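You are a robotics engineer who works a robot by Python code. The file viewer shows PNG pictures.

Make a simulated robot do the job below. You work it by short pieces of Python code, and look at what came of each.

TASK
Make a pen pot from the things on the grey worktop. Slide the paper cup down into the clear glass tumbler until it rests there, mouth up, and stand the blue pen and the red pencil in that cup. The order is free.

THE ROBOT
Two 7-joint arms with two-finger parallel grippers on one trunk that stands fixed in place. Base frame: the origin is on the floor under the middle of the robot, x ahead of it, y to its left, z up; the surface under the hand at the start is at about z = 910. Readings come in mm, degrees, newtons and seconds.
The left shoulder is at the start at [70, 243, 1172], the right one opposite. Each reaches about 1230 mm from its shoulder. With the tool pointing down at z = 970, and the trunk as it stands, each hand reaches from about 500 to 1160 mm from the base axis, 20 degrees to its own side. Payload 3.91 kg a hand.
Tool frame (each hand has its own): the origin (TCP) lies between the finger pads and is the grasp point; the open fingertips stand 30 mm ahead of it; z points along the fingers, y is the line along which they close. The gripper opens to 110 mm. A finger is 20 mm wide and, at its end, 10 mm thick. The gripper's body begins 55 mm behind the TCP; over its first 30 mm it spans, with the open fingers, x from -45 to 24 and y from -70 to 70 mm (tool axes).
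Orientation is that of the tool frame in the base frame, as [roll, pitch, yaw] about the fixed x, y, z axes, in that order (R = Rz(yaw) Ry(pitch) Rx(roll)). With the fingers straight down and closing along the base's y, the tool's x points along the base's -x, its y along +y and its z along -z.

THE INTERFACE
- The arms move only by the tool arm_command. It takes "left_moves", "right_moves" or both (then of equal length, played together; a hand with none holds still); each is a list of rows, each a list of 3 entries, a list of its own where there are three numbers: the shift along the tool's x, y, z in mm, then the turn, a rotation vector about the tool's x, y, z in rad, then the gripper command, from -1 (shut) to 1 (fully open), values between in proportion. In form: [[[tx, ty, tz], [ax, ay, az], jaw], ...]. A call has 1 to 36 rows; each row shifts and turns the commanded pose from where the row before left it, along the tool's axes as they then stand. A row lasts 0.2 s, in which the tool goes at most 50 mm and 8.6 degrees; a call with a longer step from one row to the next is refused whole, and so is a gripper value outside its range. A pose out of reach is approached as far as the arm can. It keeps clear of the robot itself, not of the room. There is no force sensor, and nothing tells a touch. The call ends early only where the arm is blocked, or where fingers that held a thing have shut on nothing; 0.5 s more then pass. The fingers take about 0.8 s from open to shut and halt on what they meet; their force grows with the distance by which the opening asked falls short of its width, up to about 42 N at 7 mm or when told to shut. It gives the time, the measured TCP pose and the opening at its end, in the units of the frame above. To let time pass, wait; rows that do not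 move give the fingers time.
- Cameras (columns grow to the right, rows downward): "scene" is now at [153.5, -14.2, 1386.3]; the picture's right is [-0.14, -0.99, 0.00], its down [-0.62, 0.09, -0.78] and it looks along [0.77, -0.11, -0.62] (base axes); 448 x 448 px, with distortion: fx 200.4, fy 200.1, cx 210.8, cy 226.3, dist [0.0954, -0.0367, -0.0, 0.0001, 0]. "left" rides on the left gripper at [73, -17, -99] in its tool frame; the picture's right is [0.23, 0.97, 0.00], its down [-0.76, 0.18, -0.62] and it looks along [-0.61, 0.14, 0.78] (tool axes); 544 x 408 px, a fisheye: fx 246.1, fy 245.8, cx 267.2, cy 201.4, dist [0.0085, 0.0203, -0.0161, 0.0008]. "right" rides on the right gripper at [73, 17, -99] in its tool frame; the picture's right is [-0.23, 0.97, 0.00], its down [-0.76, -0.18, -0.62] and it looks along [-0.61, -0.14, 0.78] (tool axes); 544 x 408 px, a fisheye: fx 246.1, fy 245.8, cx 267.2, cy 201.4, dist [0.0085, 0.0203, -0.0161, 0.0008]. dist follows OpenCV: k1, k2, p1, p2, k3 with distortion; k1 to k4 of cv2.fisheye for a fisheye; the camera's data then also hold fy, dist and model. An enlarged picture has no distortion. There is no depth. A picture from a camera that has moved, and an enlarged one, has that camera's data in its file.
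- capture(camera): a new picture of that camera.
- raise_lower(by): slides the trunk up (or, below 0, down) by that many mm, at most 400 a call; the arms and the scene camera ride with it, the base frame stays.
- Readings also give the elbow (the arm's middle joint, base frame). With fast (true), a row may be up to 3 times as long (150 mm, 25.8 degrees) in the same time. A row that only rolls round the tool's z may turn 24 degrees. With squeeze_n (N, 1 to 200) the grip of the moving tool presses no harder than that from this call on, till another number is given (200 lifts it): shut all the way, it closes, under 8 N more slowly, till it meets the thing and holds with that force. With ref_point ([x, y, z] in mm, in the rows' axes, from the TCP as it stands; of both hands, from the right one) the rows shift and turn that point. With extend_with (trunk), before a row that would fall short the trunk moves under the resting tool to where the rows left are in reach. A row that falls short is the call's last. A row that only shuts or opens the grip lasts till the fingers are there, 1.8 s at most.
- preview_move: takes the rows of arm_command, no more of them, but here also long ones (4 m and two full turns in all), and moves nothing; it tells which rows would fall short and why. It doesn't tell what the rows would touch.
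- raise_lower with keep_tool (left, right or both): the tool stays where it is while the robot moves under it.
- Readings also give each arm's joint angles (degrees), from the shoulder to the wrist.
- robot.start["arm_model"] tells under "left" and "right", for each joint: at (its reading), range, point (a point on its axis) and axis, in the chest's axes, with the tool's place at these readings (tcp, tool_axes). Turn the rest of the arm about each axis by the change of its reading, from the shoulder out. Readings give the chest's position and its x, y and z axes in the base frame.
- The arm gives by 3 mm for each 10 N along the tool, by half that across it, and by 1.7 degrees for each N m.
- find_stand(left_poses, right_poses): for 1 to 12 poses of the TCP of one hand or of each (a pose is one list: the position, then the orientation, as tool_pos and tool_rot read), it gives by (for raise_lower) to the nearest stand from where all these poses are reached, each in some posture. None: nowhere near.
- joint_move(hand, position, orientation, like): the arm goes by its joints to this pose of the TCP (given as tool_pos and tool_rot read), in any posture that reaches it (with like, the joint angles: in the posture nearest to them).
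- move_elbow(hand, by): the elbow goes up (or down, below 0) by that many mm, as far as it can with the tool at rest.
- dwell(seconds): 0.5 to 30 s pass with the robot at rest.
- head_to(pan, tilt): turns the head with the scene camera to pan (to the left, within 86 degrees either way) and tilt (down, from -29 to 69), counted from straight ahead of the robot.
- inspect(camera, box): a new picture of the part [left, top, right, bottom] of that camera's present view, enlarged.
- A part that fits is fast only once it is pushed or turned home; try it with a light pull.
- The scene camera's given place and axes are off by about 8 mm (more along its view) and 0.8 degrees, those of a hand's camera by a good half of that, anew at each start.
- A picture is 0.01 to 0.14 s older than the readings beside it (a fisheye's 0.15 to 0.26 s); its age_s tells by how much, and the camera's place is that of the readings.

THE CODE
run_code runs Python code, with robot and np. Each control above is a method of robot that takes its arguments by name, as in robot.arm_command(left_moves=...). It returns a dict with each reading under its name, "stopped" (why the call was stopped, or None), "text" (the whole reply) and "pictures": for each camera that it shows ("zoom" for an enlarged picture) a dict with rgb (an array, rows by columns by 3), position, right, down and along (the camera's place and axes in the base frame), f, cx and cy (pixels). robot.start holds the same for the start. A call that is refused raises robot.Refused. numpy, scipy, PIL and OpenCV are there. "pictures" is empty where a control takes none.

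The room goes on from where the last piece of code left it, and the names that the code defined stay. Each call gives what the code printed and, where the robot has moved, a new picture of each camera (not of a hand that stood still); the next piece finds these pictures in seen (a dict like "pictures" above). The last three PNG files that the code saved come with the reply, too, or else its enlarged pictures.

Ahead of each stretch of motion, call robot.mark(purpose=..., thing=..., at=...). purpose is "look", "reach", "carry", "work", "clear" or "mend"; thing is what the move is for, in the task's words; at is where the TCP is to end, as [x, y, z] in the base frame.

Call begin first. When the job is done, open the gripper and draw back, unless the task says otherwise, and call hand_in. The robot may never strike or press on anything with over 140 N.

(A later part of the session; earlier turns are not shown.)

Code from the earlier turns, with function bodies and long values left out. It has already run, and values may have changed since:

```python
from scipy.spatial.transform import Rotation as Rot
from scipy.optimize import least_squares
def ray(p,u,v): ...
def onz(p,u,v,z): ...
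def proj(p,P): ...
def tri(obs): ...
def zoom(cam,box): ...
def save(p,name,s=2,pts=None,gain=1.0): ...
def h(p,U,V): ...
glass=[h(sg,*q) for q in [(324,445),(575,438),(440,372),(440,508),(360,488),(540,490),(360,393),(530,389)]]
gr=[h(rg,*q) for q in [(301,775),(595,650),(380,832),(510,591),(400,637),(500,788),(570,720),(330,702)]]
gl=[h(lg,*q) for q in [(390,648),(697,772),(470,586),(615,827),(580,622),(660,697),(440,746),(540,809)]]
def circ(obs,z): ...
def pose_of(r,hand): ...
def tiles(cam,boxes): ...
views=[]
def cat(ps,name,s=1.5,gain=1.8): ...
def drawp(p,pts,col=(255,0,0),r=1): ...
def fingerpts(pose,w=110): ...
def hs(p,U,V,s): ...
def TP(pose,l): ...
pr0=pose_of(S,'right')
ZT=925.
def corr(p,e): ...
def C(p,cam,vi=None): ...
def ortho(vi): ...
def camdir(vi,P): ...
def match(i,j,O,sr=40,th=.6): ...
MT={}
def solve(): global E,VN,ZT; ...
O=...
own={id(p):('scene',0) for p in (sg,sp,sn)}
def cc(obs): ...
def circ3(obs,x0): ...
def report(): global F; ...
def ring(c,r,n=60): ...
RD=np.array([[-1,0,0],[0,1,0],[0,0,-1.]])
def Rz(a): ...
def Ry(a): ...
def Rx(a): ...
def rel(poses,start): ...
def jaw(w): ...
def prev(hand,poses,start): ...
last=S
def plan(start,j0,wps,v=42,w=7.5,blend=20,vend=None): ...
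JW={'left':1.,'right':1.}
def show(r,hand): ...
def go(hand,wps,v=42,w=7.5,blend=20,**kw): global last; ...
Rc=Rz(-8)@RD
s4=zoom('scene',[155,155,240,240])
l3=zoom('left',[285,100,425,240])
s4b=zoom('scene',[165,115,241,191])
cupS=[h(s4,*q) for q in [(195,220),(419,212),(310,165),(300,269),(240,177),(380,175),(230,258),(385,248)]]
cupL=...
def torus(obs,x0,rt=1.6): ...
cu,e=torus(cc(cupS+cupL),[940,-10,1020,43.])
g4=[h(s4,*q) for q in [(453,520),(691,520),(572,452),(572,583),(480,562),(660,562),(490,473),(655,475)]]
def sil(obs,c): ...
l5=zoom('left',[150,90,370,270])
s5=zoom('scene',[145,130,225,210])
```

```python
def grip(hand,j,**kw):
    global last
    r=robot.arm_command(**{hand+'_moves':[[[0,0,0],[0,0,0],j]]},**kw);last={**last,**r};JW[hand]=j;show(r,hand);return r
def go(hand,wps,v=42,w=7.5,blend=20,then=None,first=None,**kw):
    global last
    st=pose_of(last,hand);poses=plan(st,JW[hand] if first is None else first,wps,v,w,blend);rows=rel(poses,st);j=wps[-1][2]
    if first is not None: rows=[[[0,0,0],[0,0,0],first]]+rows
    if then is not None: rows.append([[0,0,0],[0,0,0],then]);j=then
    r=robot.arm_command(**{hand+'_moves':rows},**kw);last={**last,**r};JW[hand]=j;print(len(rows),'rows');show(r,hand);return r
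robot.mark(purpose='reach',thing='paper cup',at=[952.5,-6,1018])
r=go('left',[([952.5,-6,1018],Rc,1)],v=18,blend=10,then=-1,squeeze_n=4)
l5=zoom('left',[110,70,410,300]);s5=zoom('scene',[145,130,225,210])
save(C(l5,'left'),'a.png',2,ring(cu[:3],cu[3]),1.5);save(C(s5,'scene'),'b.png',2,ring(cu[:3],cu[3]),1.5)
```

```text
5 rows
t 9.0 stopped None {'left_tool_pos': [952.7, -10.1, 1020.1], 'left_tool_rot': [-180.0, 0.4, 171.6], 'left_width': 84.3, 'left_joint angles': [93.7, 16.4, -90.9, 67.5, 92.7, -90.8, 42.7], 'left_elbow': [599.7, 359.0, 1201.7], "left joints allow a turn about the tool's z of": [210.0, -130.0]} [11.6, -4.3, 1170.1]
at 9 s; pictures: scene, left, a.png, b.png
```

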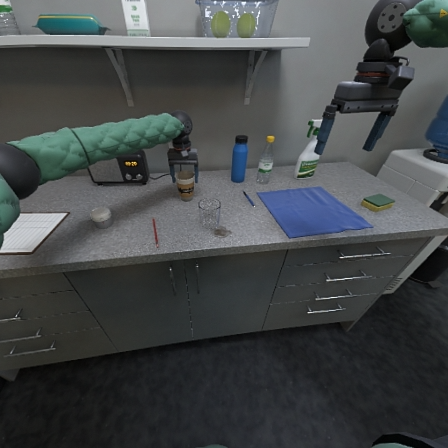

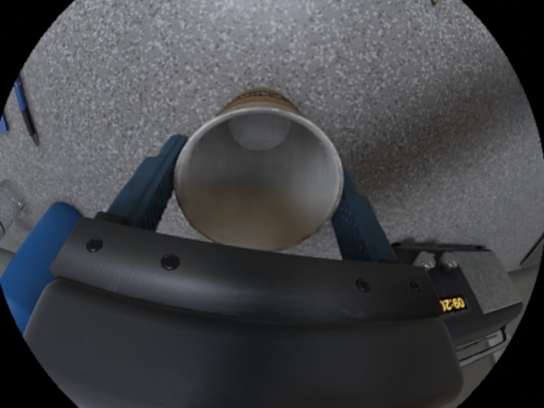

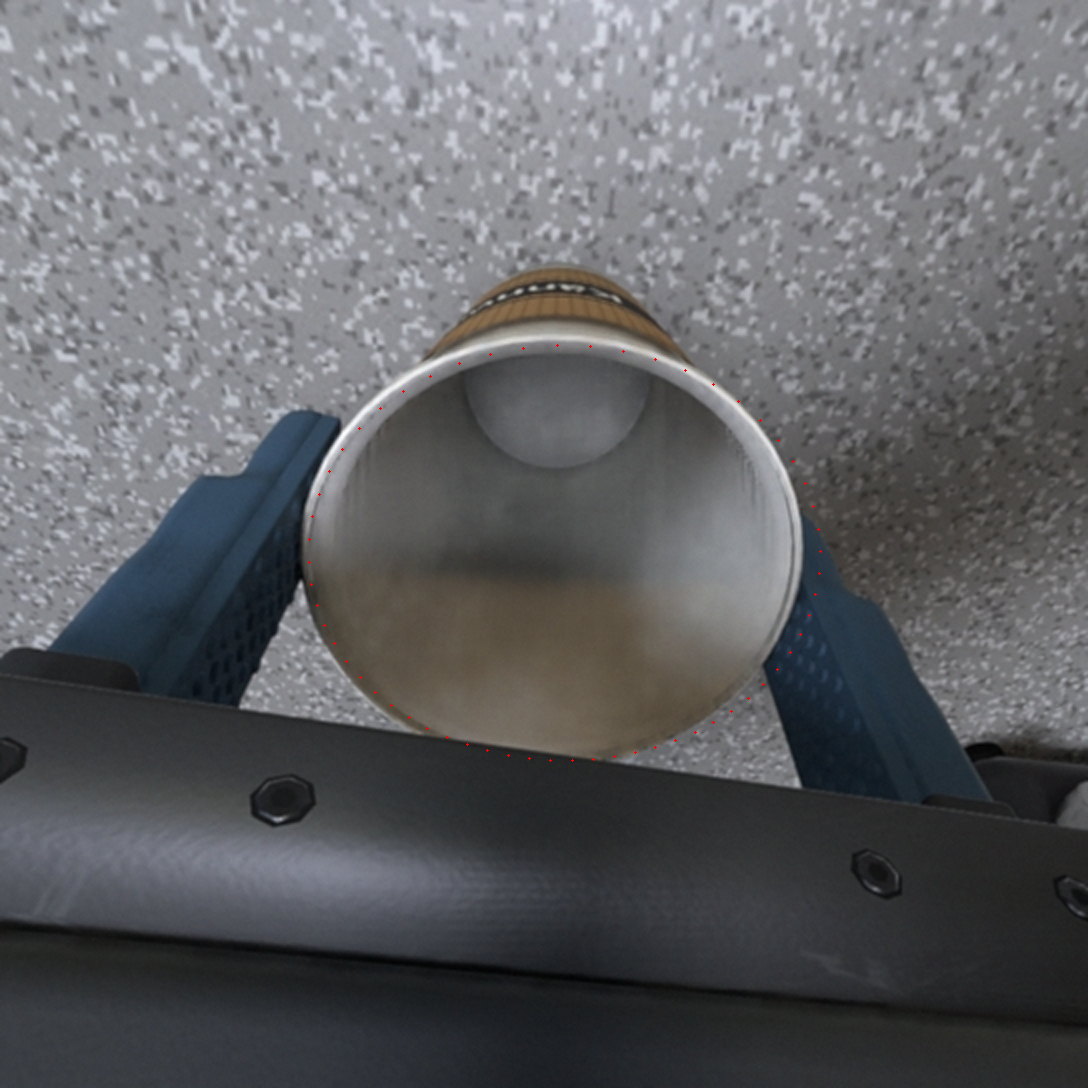

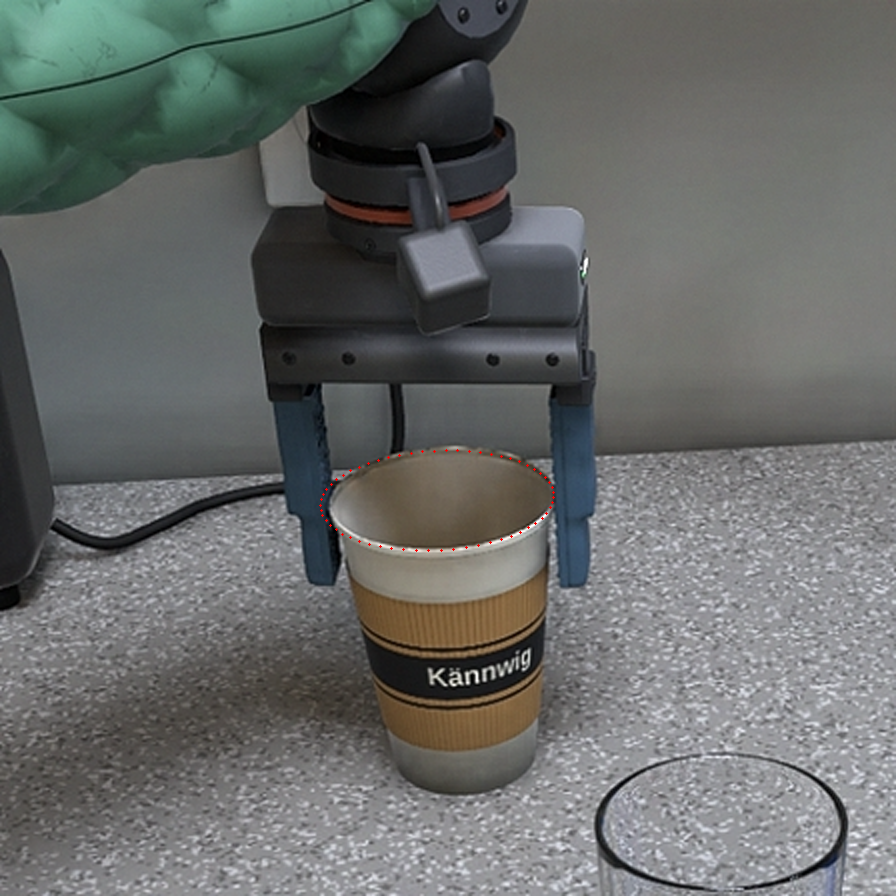

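```python
def Re(e): return Rot.from_euler('xyz',e,degrees=True).as_matrix()
Rcmd=Rc@Re([179.8,0,172.1]).T@Rc@Re([179.8,-0.1,172.2]).T@Rc
CMD={'left':(np.array([952.9,-9.5,1019.]),Rcmd),'right':pr0}
def go(hand,wps,v=42,w=7.5,blend=20,then=None,first=None,**kw):
    global last
    st=CMD[hand];poses=plan(st,JW[hand] if first is None else first,wps,v,w,blend);rows=rel(poses,st);j=wps[-1][2]
    if first is not None: rows=[[[0,0,0],[0,0,0],first]]+rows
    if then is not None: rows.append([[0,0,0],[0,0,0],then]);j=then
    r=robot.arm_command(**{hand+'_moves':rows},**kw);last={**last,**r};JW[hand]=j;print(len(rows),'rows');show(r,hand)
    CMD[hand]=pose_of(r,hand) if r['stopped'] else (np.array(wps[-1][0],float),wps[-1][1]);return r
G=np.array([749.5,-87.7,1000.2])
robot.mark(purpose='carry',thing='paper cup',at=[749.5,-87.7,1122])
r=go('left',[([945,-12,1075],Rc,-1,28),([860,-45,1140],Rc,-1),([752,-87,1142],Rc,-1),([749.5,-87.7,1122],Rc,-1,15)],v=38,blend=18)
s6=zoom('scene',[165,140,260,235]);r6=zoom('right',[400,100,510,210])
P,R=pose_of(last,'left')
ov=np.vstack([ring(G,38.4),ring(P-[0,0,111],30),ring(P,43.3)])
save(C(s6,'scene'),'a.png',2,ov,1.5);save(C(r6,'right'),'b.png',2,ov,1.5)
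```

```text
11 rows
t 11.5 stopped None {'left_tool_pos': [748.6, -87.1, 1120.2], 'left_tool_rot': [179.8, 0.1, 172.0], 'left_width': 80.0, 'left_joint angles': [99.7, 19.7, -86.5, 95.2, 99.1, -95.6, 68.2], 'left_elbow': [585.5, 389.6, 1260.7], "left joints allow a turn about the tool's z of": [240.0, -130.0]} [10.3, -4.2, 1170.5]
at 11 s; pictures: scene, left, a.png, b.png
```

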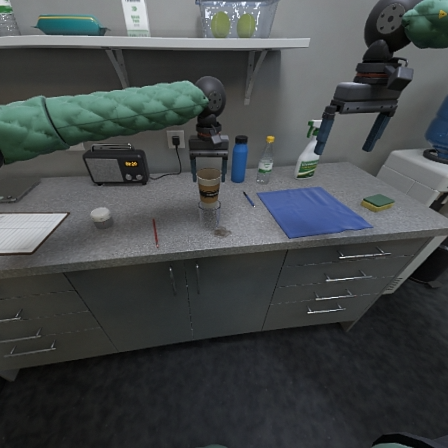

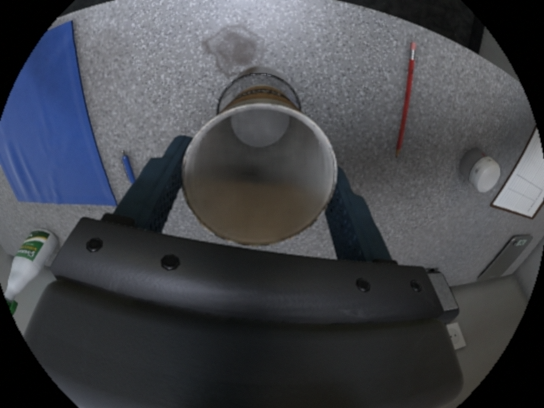

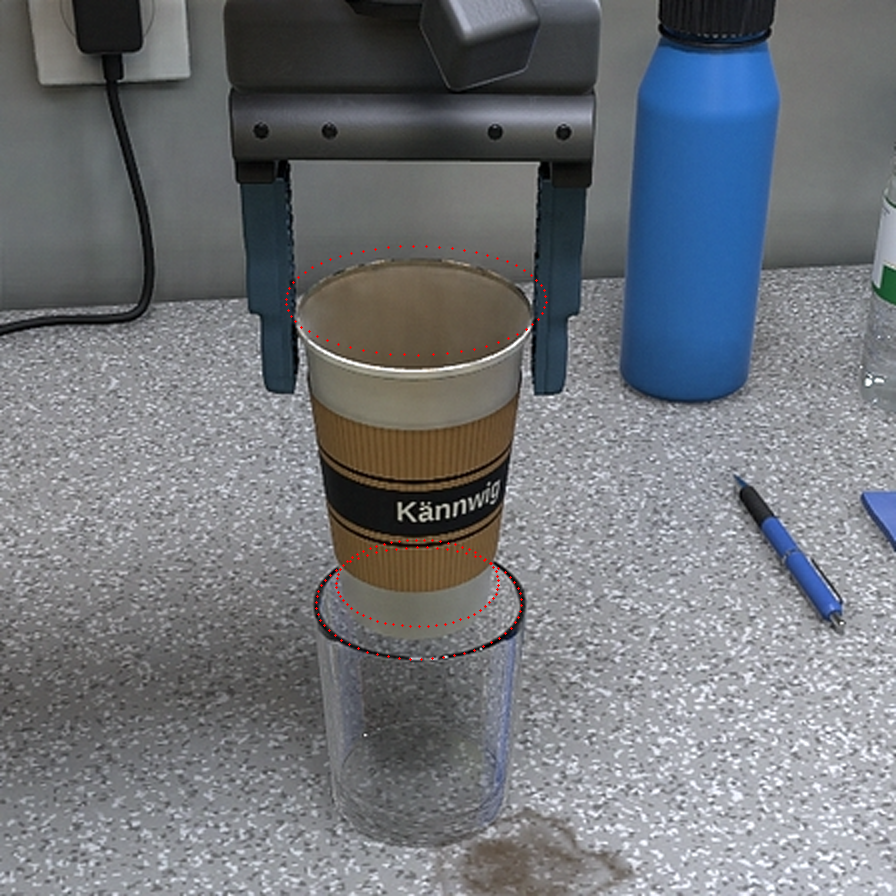

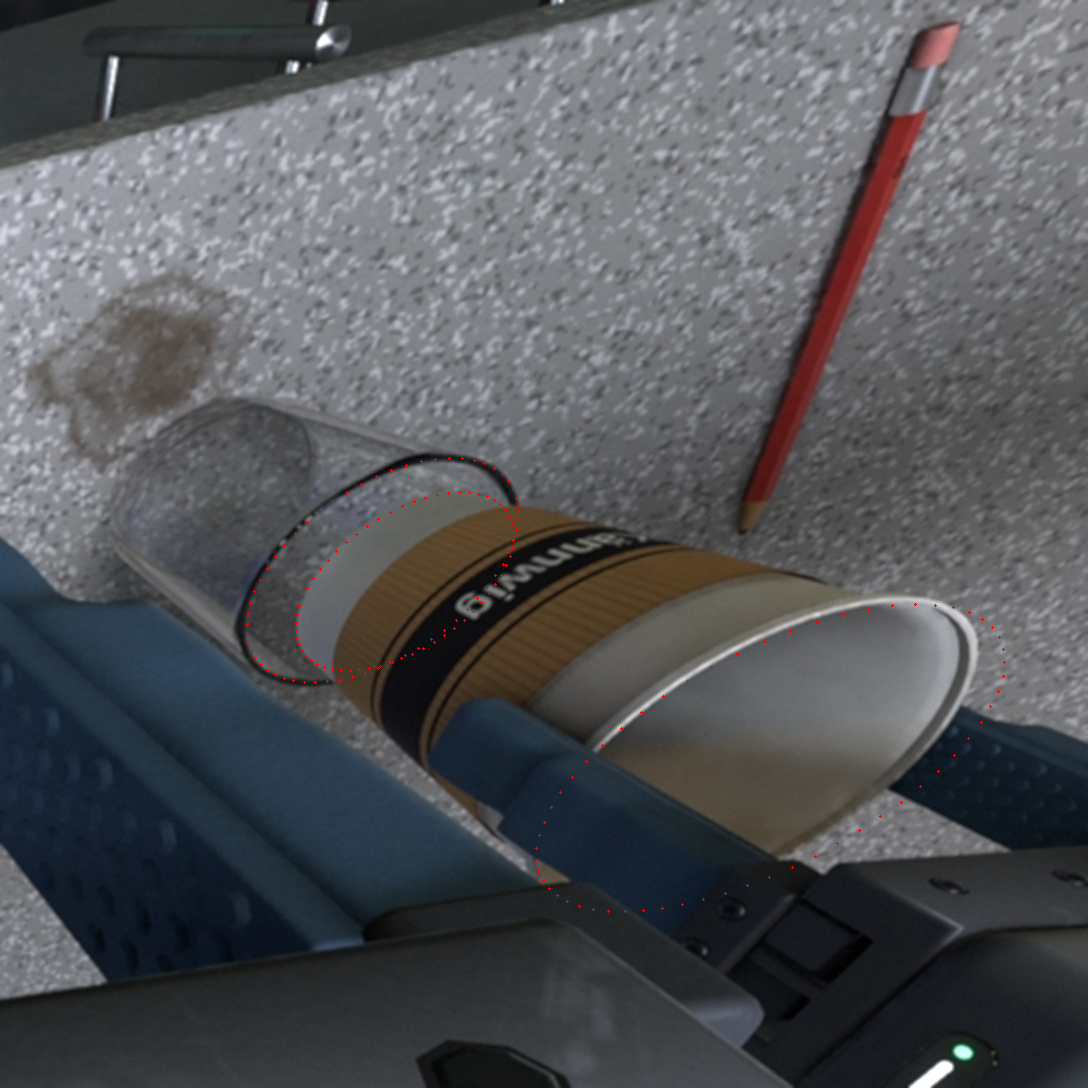

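```python
robot.mark(purpose='carry',thing='paper cup',at=[749.8,-87.7,1057])
r=go('left',[([749.8,-87.7,1075],Rc,-1,18),([749.8,-87.7,1057],Rc,-1,9)],v=18,blend=8)
robot.mark(purpose='clear',thing='paper cup',at=[749.8,-87.7,1057])
r=grip('left',1)
s7=zoom('scene',[170,160,250,240]);r7=zoom('right',[400,100,510,210]);l7=zoom('left',[130,50,390,280])
ov=np.vstack([ring(G,38.4),ring([*G[:2],1052],43.3)])
save(C(s7,'scene'),'a.png',2,ov,1.5);save(C(r7,'right'),'b.png',2,ov,1.5);save(C(l7,'left'),'c.png',2,ov,1.5)
```

```text
6 rows
t 13.4 stopped None {'left_tool_pos': [749.2, -88.4, 1055.7], 'left_tool_rot': [179.9, 0.2, 171.7], 'left_width': 79.0, 'left_joint angles': [96.2, 20.0, -89.0, 96.5, 95.5, -92.2, 68.5], 'left_elbow': [589.6, 391.7, 1228.3], "left joints allow a turn about the tool's z of": [240.0, -100.0]} [9.6, -3.0, 1171.2]
t 14.2 stopped None {'left_tool_pos': [749.8, -86.4, 1054.6], 'left_tool_rot': [179.8, 0.1, 171.7], 'left_width': 109.6, 'left_joint angles': [96.1, 20.1, -89.0, 96.6, 95.5, -92.2, 68.5], 'left_elbow': [587.8, 390.5, 1229.3], "left joints allow a turn about the tool's z of": [240.0, -100.0]} [10.8, -3.9, 1170.8]
at 14 s; pictures: scene, left, a.png, b.png, c.png
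```

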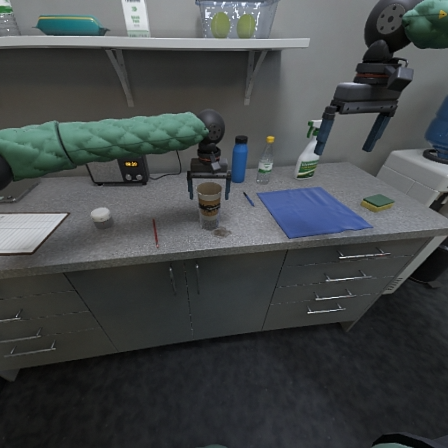

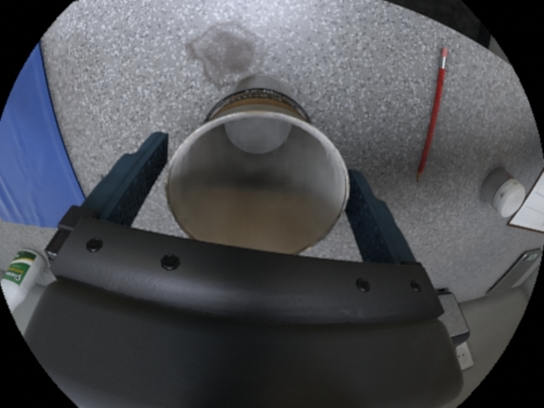

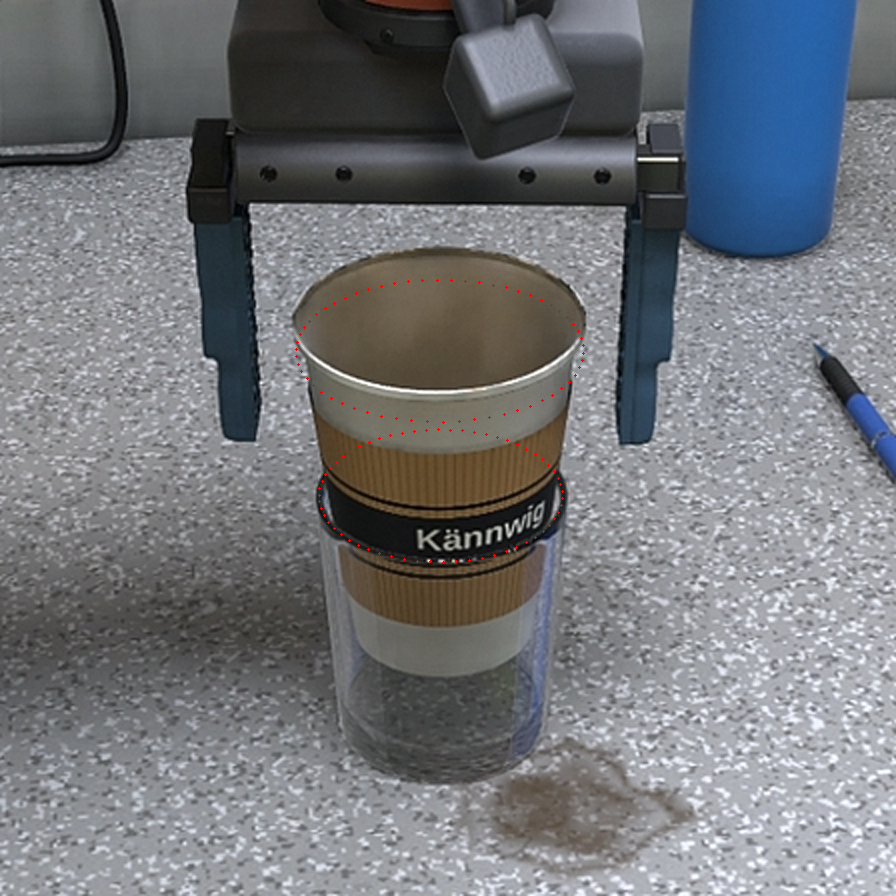

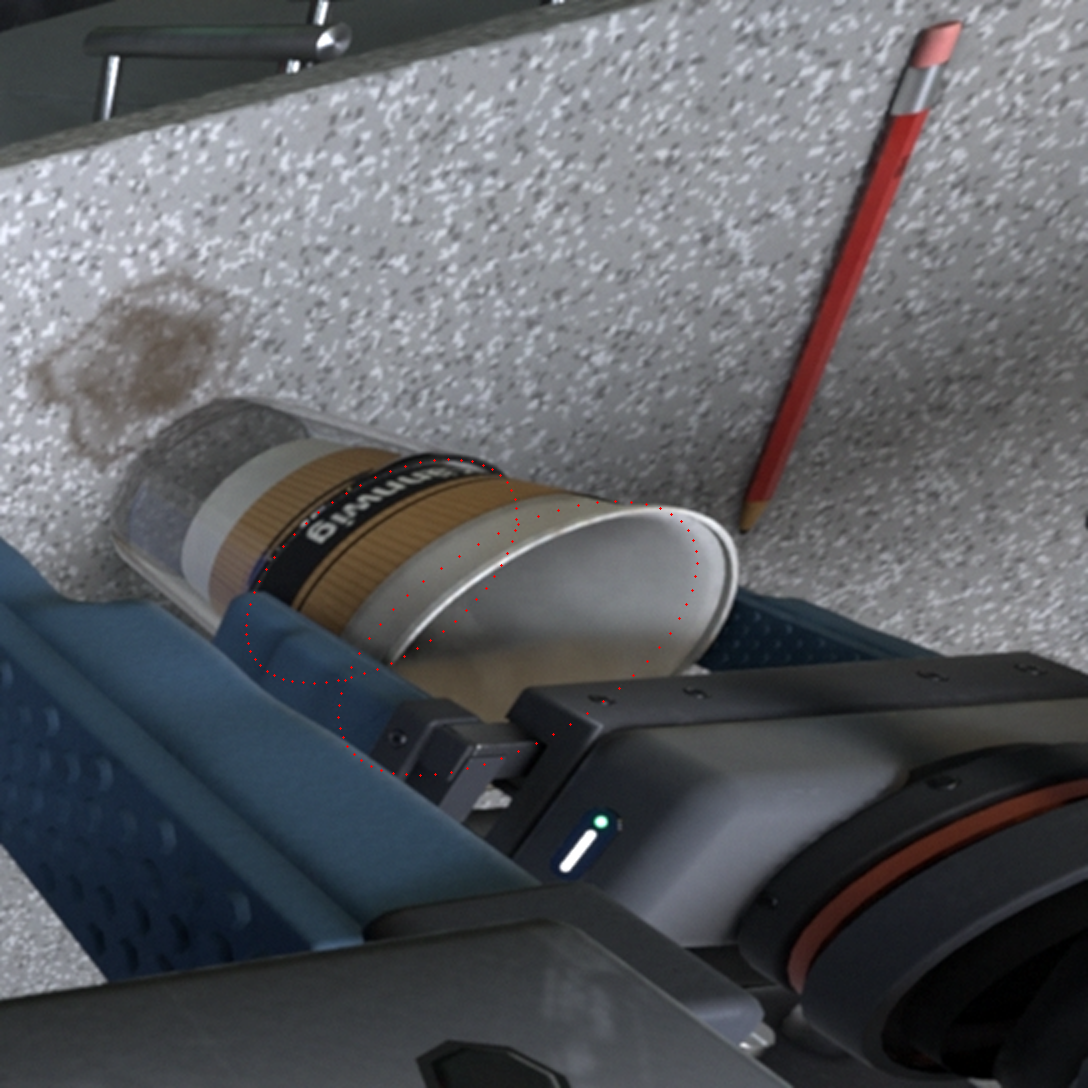

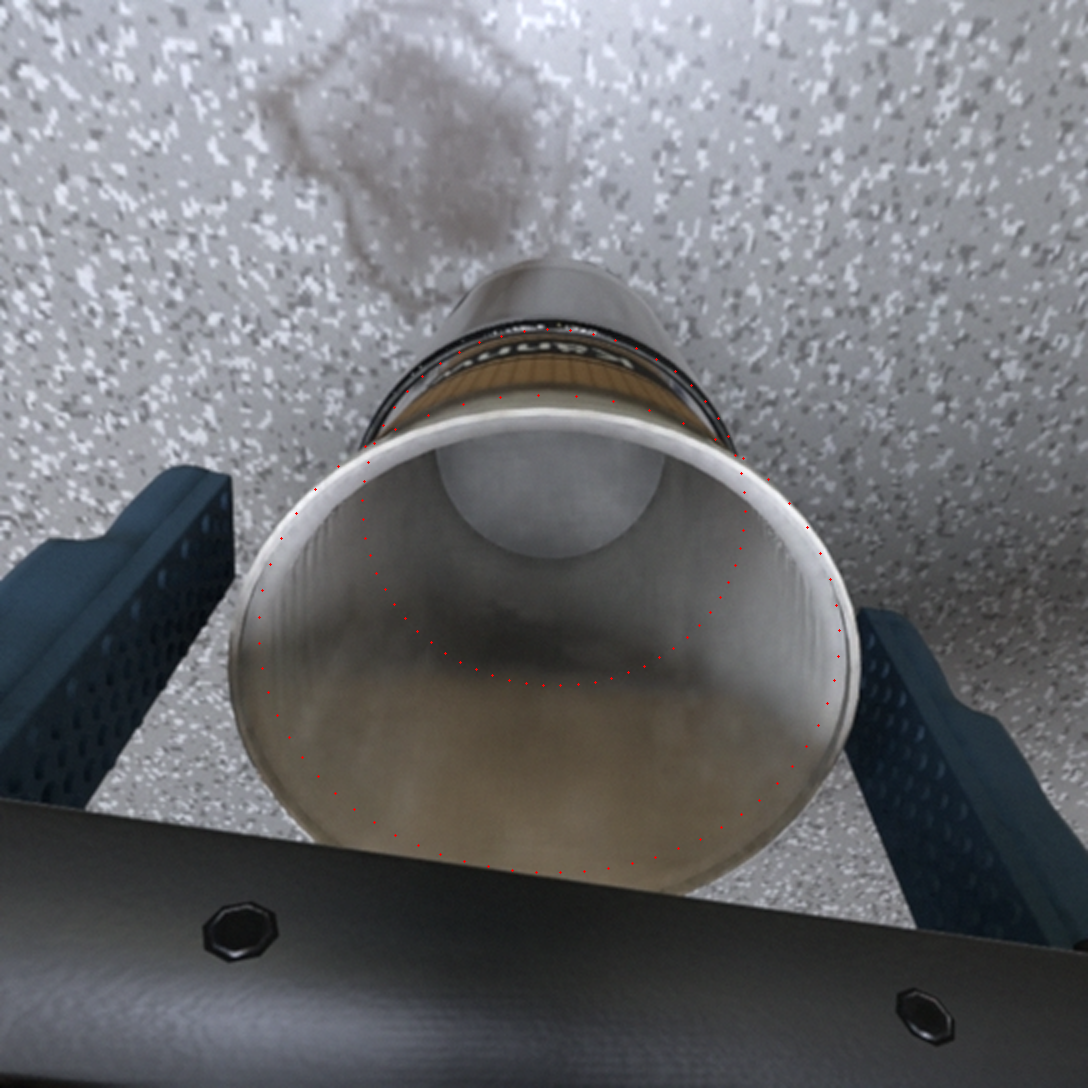

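```python
own.update({id(s7):('scene',),id(r7):('right',),id(l7):('left',)})
ob=[h(s7,*q) for q in [(292,322),(587,318),(440,246),(440,396),(340,265),(540,263)]]+[h(l7,*q) for q in [(229,665),(860,660),(540,406),(400,435),(700,439),(280,810),(790,830)]]+[h(r7,*q) for q in [(738,575),(650,505),(710,645)]]
cu2,e=torus(cc(ob),[750,-88,1062,43.]);print('cup seated',cu2,e)
print('floor',circ3(cc([h(l7,*q) for q in [(437,455),(450,500),(490,542),(552,558),(610,542),(650,502),(664,460)]])[:],[750,-88,955,30]))
for z in (950,955,960): print(z,circ(cc([h(l7,*q) for q in [(437,455),(450,500),(490,542),(552,558),(610,542),(650,502),(664,460)]]),z))
a,b=F['pencil_end'],F['pencil_tip'];u=(b-a)/np.linalg.norm(b-a);yp=np.degrees(np.arctan2(u[1],u[0]));gp=a+137*u;print(gp,yp)
Rp=Rz(yp)@RD
robot.mark(purpose='reach',thing='red pencil',at=[gp[0],gp[1],968])
r=go('left',[([750,-87,1118],Rc,1,32),([765,50,1112],Rz(3)@RD,jaw(70)),([gp[0],gp[1]-3,1030],Rp,jaw(36)),([gp[0],gp[1],968],Rp,jaw(36),28)],v=42,blend=16)
l8=zoom('left',[170,0,380,210])
save(C(l8,'left'),'a.png',2,np.linspace(a,b,20),1.5)
```

```text
cup seated [ 748.74  -88.06 1062.2    42.55] 0.8362000328908645
floor (array([ 675.93,  -91.35, 1150.97,    0.  ]), np.float64(5.220081794799674e-10))
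950 (array([752.7 , -89.09,  28.91]), np.float64(0.3053033651259156))
955 (array([750.79, -89.15,  28.19]), np.float64(0.2977077213418049))
960 (array([748.88, -89.2 ,  27.47]), np.float64(0.2901120772709227))
[781.56 121.43 913.08] 9.6029010575182
11 rows
t 17.6 stopped None {'left_tool_pos': [782.7, 122.3, 968.3], 'left_tool_rot': [179.6, -0.1, -170.4], 'left_width': 67.7, 'left_joint angles': [91.4, 38.7, -92.3, 101.9, 90.3, -88.4, 72.6], 'left_elbow': [515.5, 552.4, 1182.8], "left joints allow a turn about the tool's z of": [240.0, -100.0]} [9.9, -2.1, 1168.7]
at 18 s; pictures: scene, left, a.png
```

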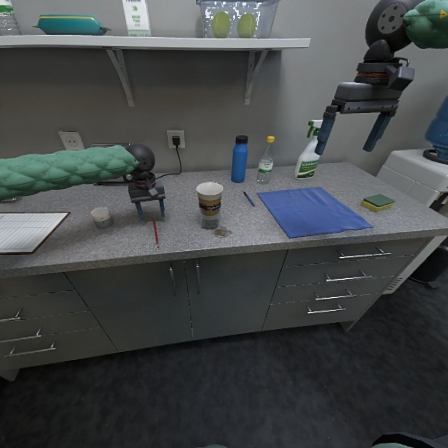

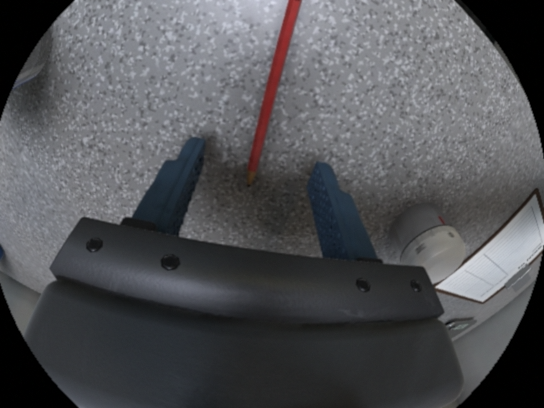

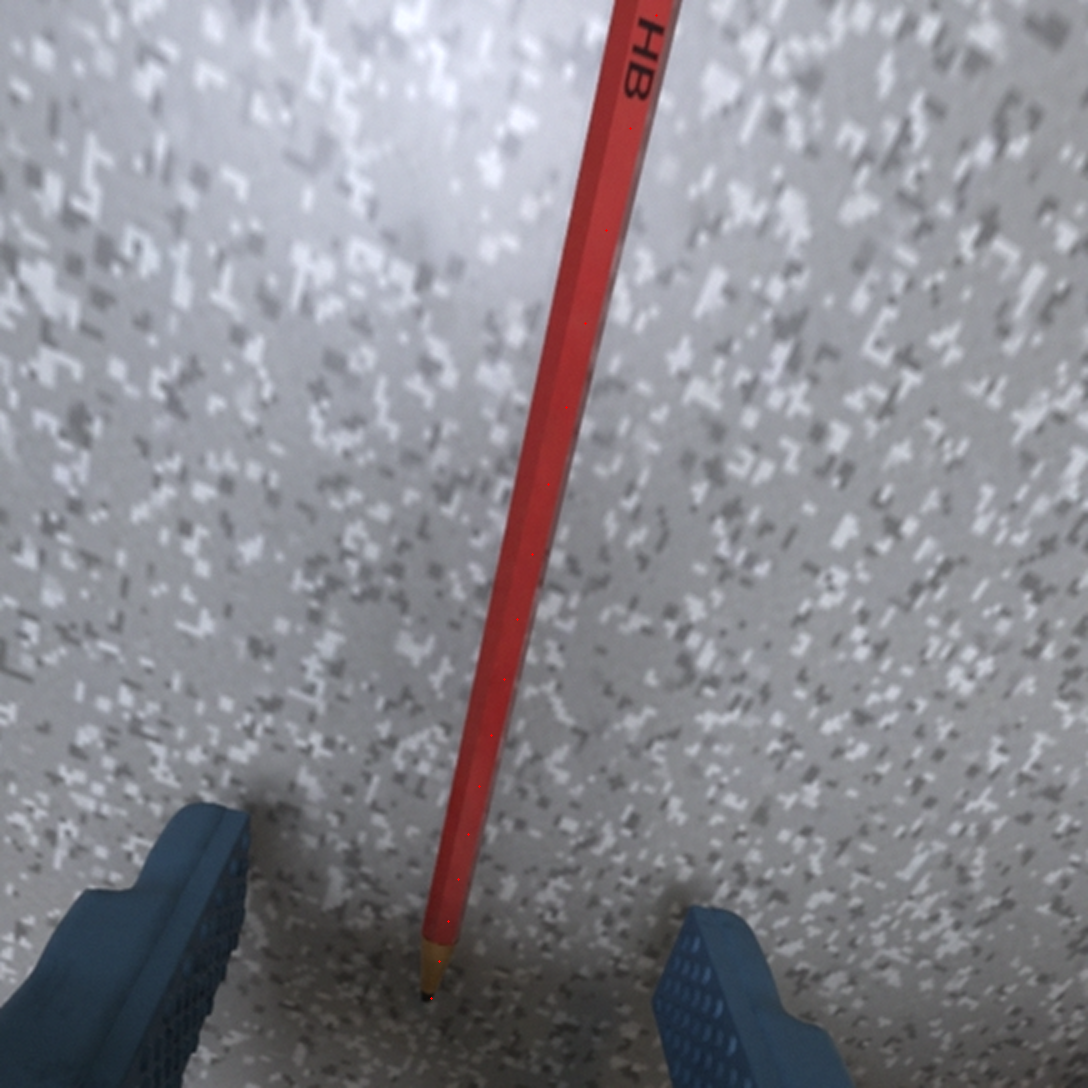

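```python
views.append(dict(cam='left',full=seen['left'],pose=pose_of(last,'left'),t=tiles('left',[[x,y,x+190,y+190] for x in (50,170,300) for y in (0,50)])))
O[5]=ortho(5)
for ij in [(5,0),(5,1),(5,2),(5,3)]: MT[ij]=match(*ij,O)
solve();report()
q=C(l8,'left',5);print(onz(*h(q,428,1002),ZT+3.7),onz(*h(q,647,0),ZT+3.7))
```

```text
(0, 1) 337 med res 0.16
(0, 2) 333 med res 0.14
(1, 2) 201 med res 0.15
(3, 0) 271 med res 0.12
(3, 1) 208 med res 0.13
(3, 2) 172 med res 0.11
(4, 0) 455 med res 0.03
(4, 3) 279 med res 0.11
(4, 2) 318 med res 0.12
(5, 0) 81 med res 0.19
(5, 1) 63 med res 0.17
(5, 2) 78 med res 0.16
(5, 3) 62 med res 0.62
known 1 [-0.37 -0.02 -0.16]
known 1 [0.32 0.22 0.08]
known 1 [-0.29 -0.4  -0.29]
known 1 [ 0.56 -0.58  0.12]
known 2 [-0.3   0.25 -0.23]
known 2 [0.33 0.35 0.1 ]
known 2 [-0.57 -0.01 -0.28]
known 2 [ 0.1  -0.15 -0.02]
known 0 [1.05 0.43 1.72]
known 0 [ 0.32 -0.    0.82]
known 0 [0.55 0.35 2.  ]
known 0 [-0.36  1.37  1.46]
[[-2.91  3.25 -3.03 -0.18 -0.42 -0.48]
 [-5.82  2.32 10.79  0.    0.03 -0.03]
 [ 2.7   0.72  2.45 -0.07  0.74  0.36]] 908.6498459339414 sd z 0.5905225830142661
[[-0.04  0.03  0.12 -0.    0.   -0.01]
 [ 0.36 -0.04 -0.2   0.01  0.04  0.  ]
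 [-0.28 -1.06  0.38 -0.09 -0.01 -0.08]
 [-0.2   0.31  0.06 -0.02  0.02  0.02]
 [ 0.03 -0.01 -0.13 -0.   -0.01  0.  ]
 [ 0.2   1.18 -0.6   0.08 -0.01  0.07]]
pencil_tip [817.42 127.49 912.83] [0.24 0.05 0.21]
pencil_end [646.39  98.49 912.2 ] [0.08 0.1  0.1 ]
pen_tip [ 979.23 -276.83  912.96] [0.58 0.36 0.32]
pen_end [ 838.71 -290.1   912.34] [1.07 0.63 1.13]
pen_ring [ 899.13 -283.88  913.83] [0.96 0.73 0.67]
stain [ 689.6  -161.86  908.52] [0.16 1.37 1.51]
glass (array([749.43, -88.19, 999.87,  39.89]), np.float64(1.1311524989665642))
[820.33 128.09 912.35] [681.61 103.83 912.35]
at 19 s; pictures: 105_zoom.png, 106_zoom.png, 107_zoom.png
```

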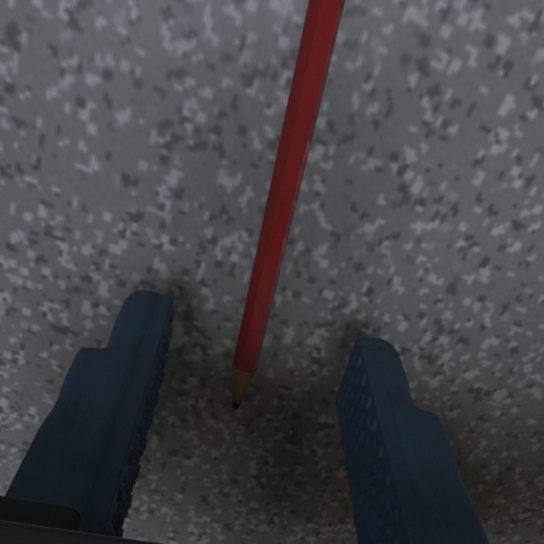

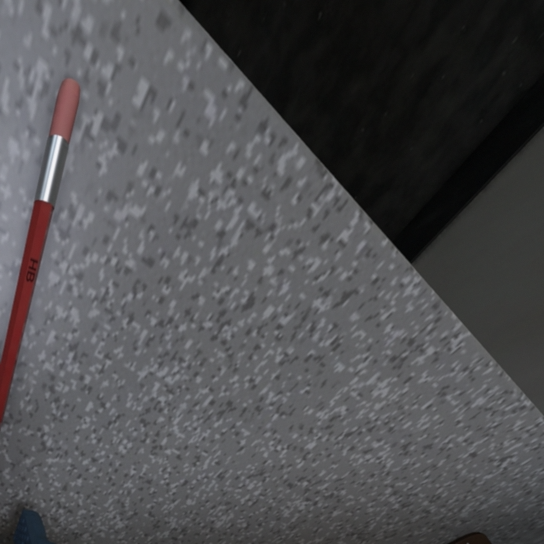

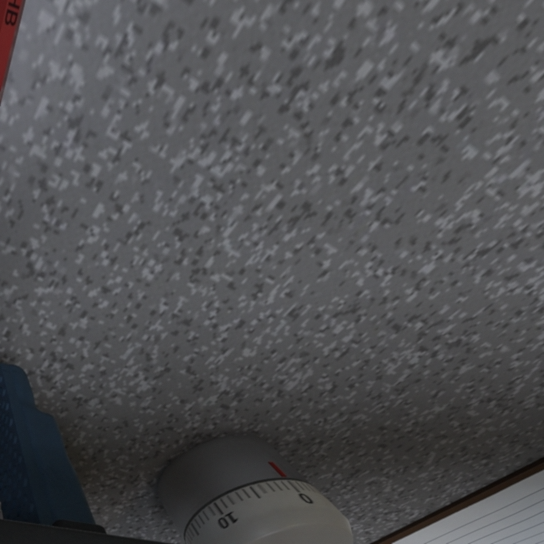

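```python
robot.mark(purpose='reach',thing='red pencil',at=[782,121,939.8])
r=go('left',[([782,121,939.8],Rp,jaw(28))],v=11,blend=7,then=-1,squeeze_n=15)
l9=zoom('left',[200,70,330,200]);s9=zoom('scene',[115,185,191,261])
save(l9,'a.png',2,None,1.8);save(s9,'b.png',2,None,1.5)
```

```text
5 rows
t 22.1 stopped None {'left_tool_pos': [783.4, 122.7, 939.0], 'left_tool_rot': [179.9, -0.1, -170.6], 'left_width': 6.5, 'left_joint angles': [89.9, 38.6, -93.6, 101.7, 88.9, -86.3, 72.5], 'left_elbow': [515.8, 547.2, 1166.6], "left joints allow a turn about the tool's z of": [240.0, -100.0]} [9.7, -2.3, 1169.1]
at 22 s; pictures: scene, left, a.png, b.png
```

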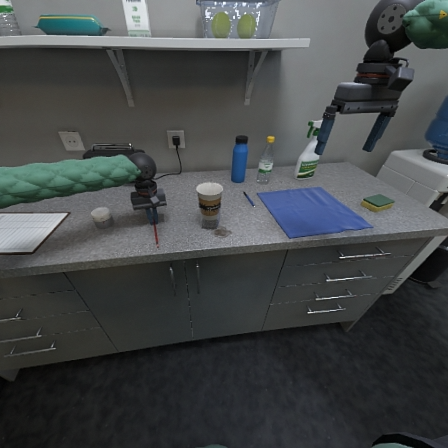

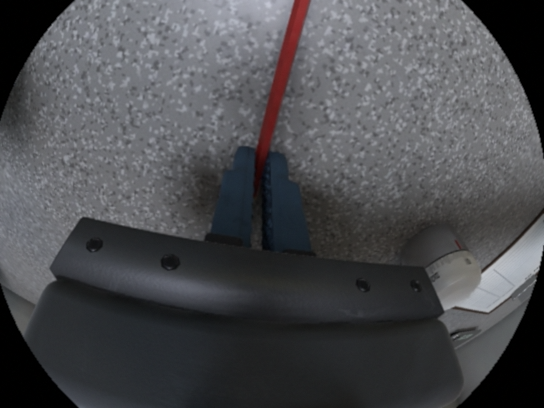

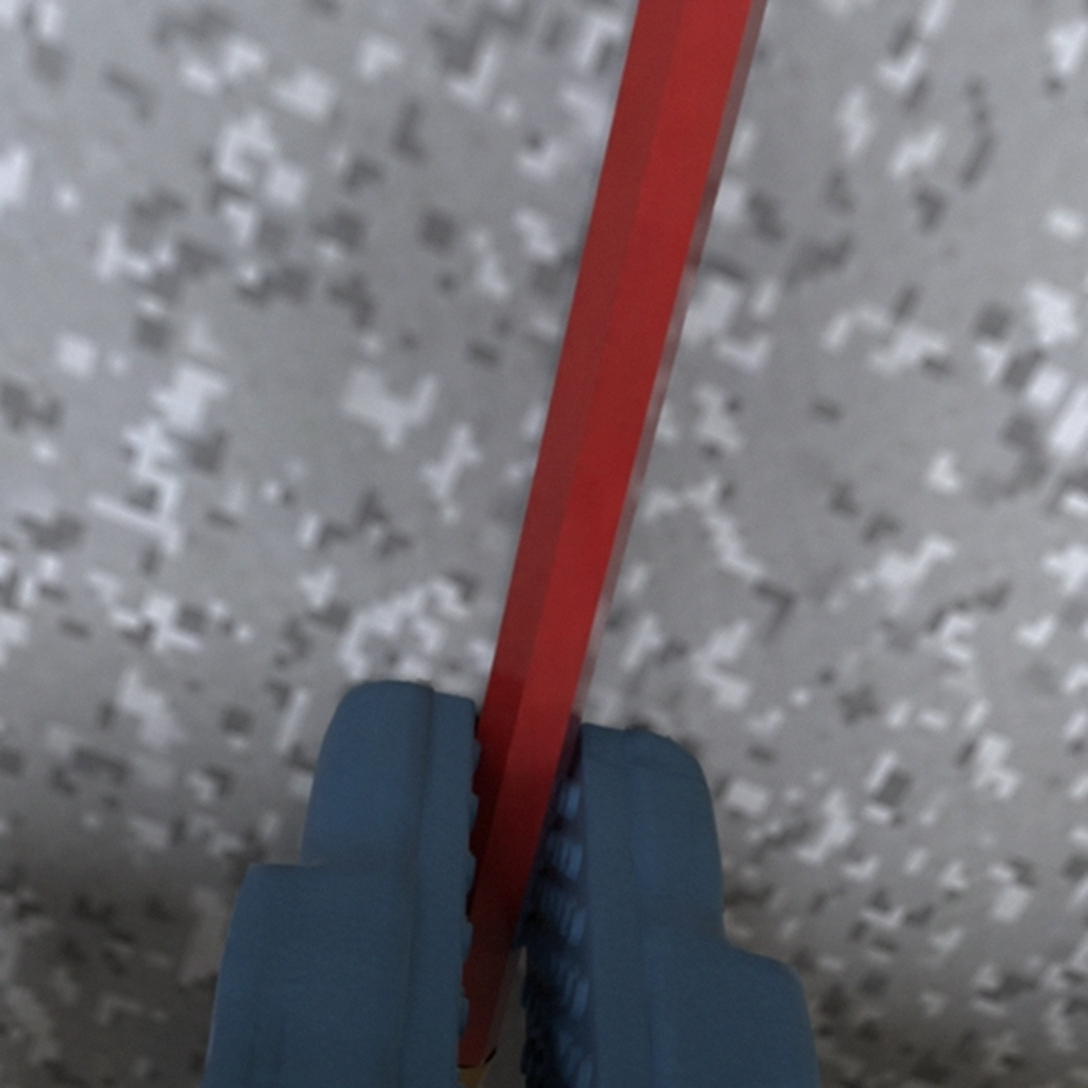

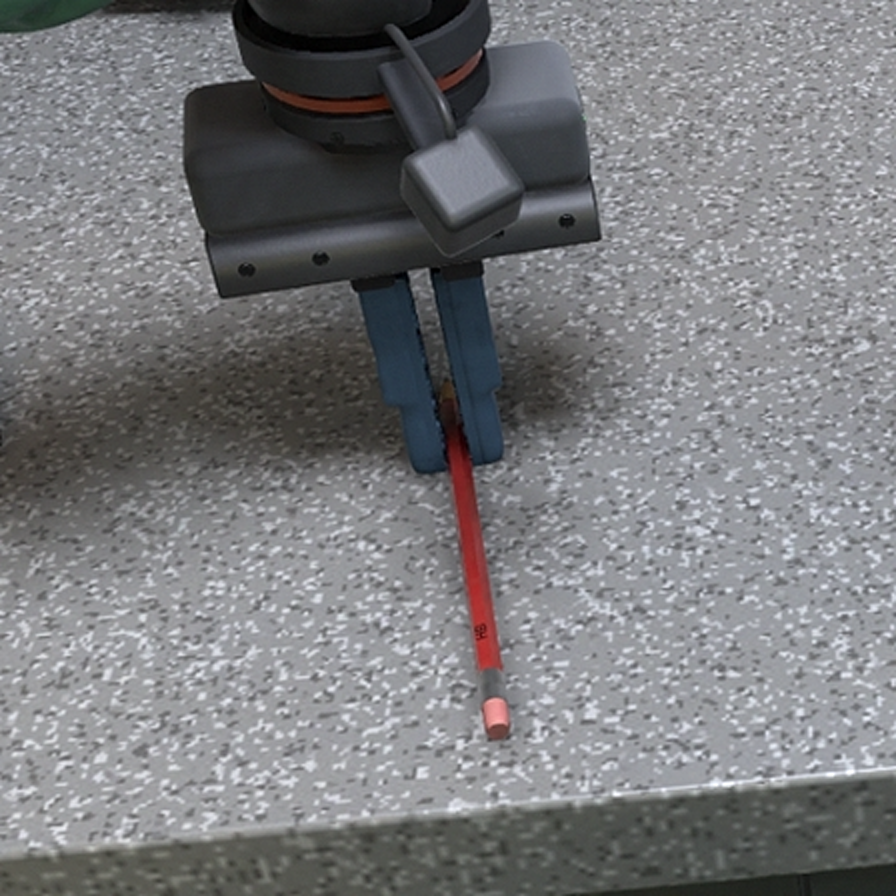

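```python
CC=np.array([749,-88.])
Rf=Rz(-15)@Ry(-73)@RD
eL=np.array([138.5,0,26.5])
def at(R,l,P): return np.array(P,float)-R@l
Pend=at(Rf,eL,[750,-88,1080]);print(Pend)
wps=[([782,121,985],Rp,-1,25),(at(Rz(-8)@Ry(-55)@RD,eL,[715,0,1085]),Rz(-8)@Ry(-55)@RD,-1),(at(Rf,eL,[750,-86,1100]),Rf,-1),(Pend,Rf,-1,18)]
ps=plan(CMD['left'],-1,wps,42,7.5,16)
for p,R_,j in ps:
    e_=p+R_@eL;print(p,e_,round(np.linalg.norm(e_[:2]-CC)))
rr=prev('left',ps+[(at(Rf,eL,[751,-88,958]),Rf,-1)],CMD['left'])
if 'every row' in rr['text']:
    robot.mark(purpose='carry',thing='red pencil',at=Pend.tolist())
    r=go('left',wps,42,7.5,16)
    P,R=pose_of(last,'left');ov=np.vstack([ring(cu2[:3],43),P+R@eL,P+R@[-36,0,26.5]])
    s10=zoom('scene',[150,110,270,230]);r10=zoom('right',[400,100,530,240]);l10=zoom('left',[180,0,380,200])
    save(C(s10,'scene'),'a.png',2,ov,1.5);save(C(r10,'right'),'b.png',2,ov,1.5);save(C(l10,'left'),'c.png',2,ov,1.5)
```

```text
[ 764.64  -91.92 1220.2 ]
[782.   121.   955.42] [645.44  97.89 928.92] 213
[781.9  119.74 980.56] [645.54  97.02 952.78] 212
[ 780.96  107.37 1009.1 ] [647.17  88.36 968.8 ] 204
[ 779.68   90.59 1038.89] [651.38  76.5  982.12] 191
[ 778.43   74.1  1068.1 ] [657.64  64.64 995.96] 178
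[ 777.15   57.28 1097.9 ] [ 666.08   52.24 1011.17] 163
[ 775.87   40.47 1127.71] [ 676.42   39.48 1027.74] 147
[ 774.58   23.65 1157.51] [ 688.48   26.27 1045.87] 129
[ 773.33    7.15 1186.7 ] [ 701.73   12.83 1065.35] 111
[ 771.71  -12.73 1212.53] [ 715.99   -5.05 1083.22] 89
[ 768.96  -42.92 1224.96] [ 729.52  -35.92 1089.75] 56
[ 766.09  -74.16 1234.73] [ 743.05  -68.99 1095.71] 20
[ 764.68  -90.31 1230.88] [ 749.77  -86.34 1090.71] 2
[ 764.64  -91.92 1220.2 ] [ 750.  -88. 1080.] 1
every row is in reach
14 rows
t 25.5 stopped None {'left_tool_pos': [762.9, -90.5, 1218.3], 'left_tool_rot': [179.6, 73.1, 164.5], 'left_width': 6.5, 'left_joint angles': [103.4, 27.5, -91.4, 119.2, 29.1, -76.6, 87.6], 'left_elbow': [552.5, 458.2, 1286.4], "left joints allow a turn about the tool's z of": [320.0, -160.0]} [9.0, -3.8, 1171.1]
at 25 s; pictures: scene, left, a.png, b.png, c.png
```

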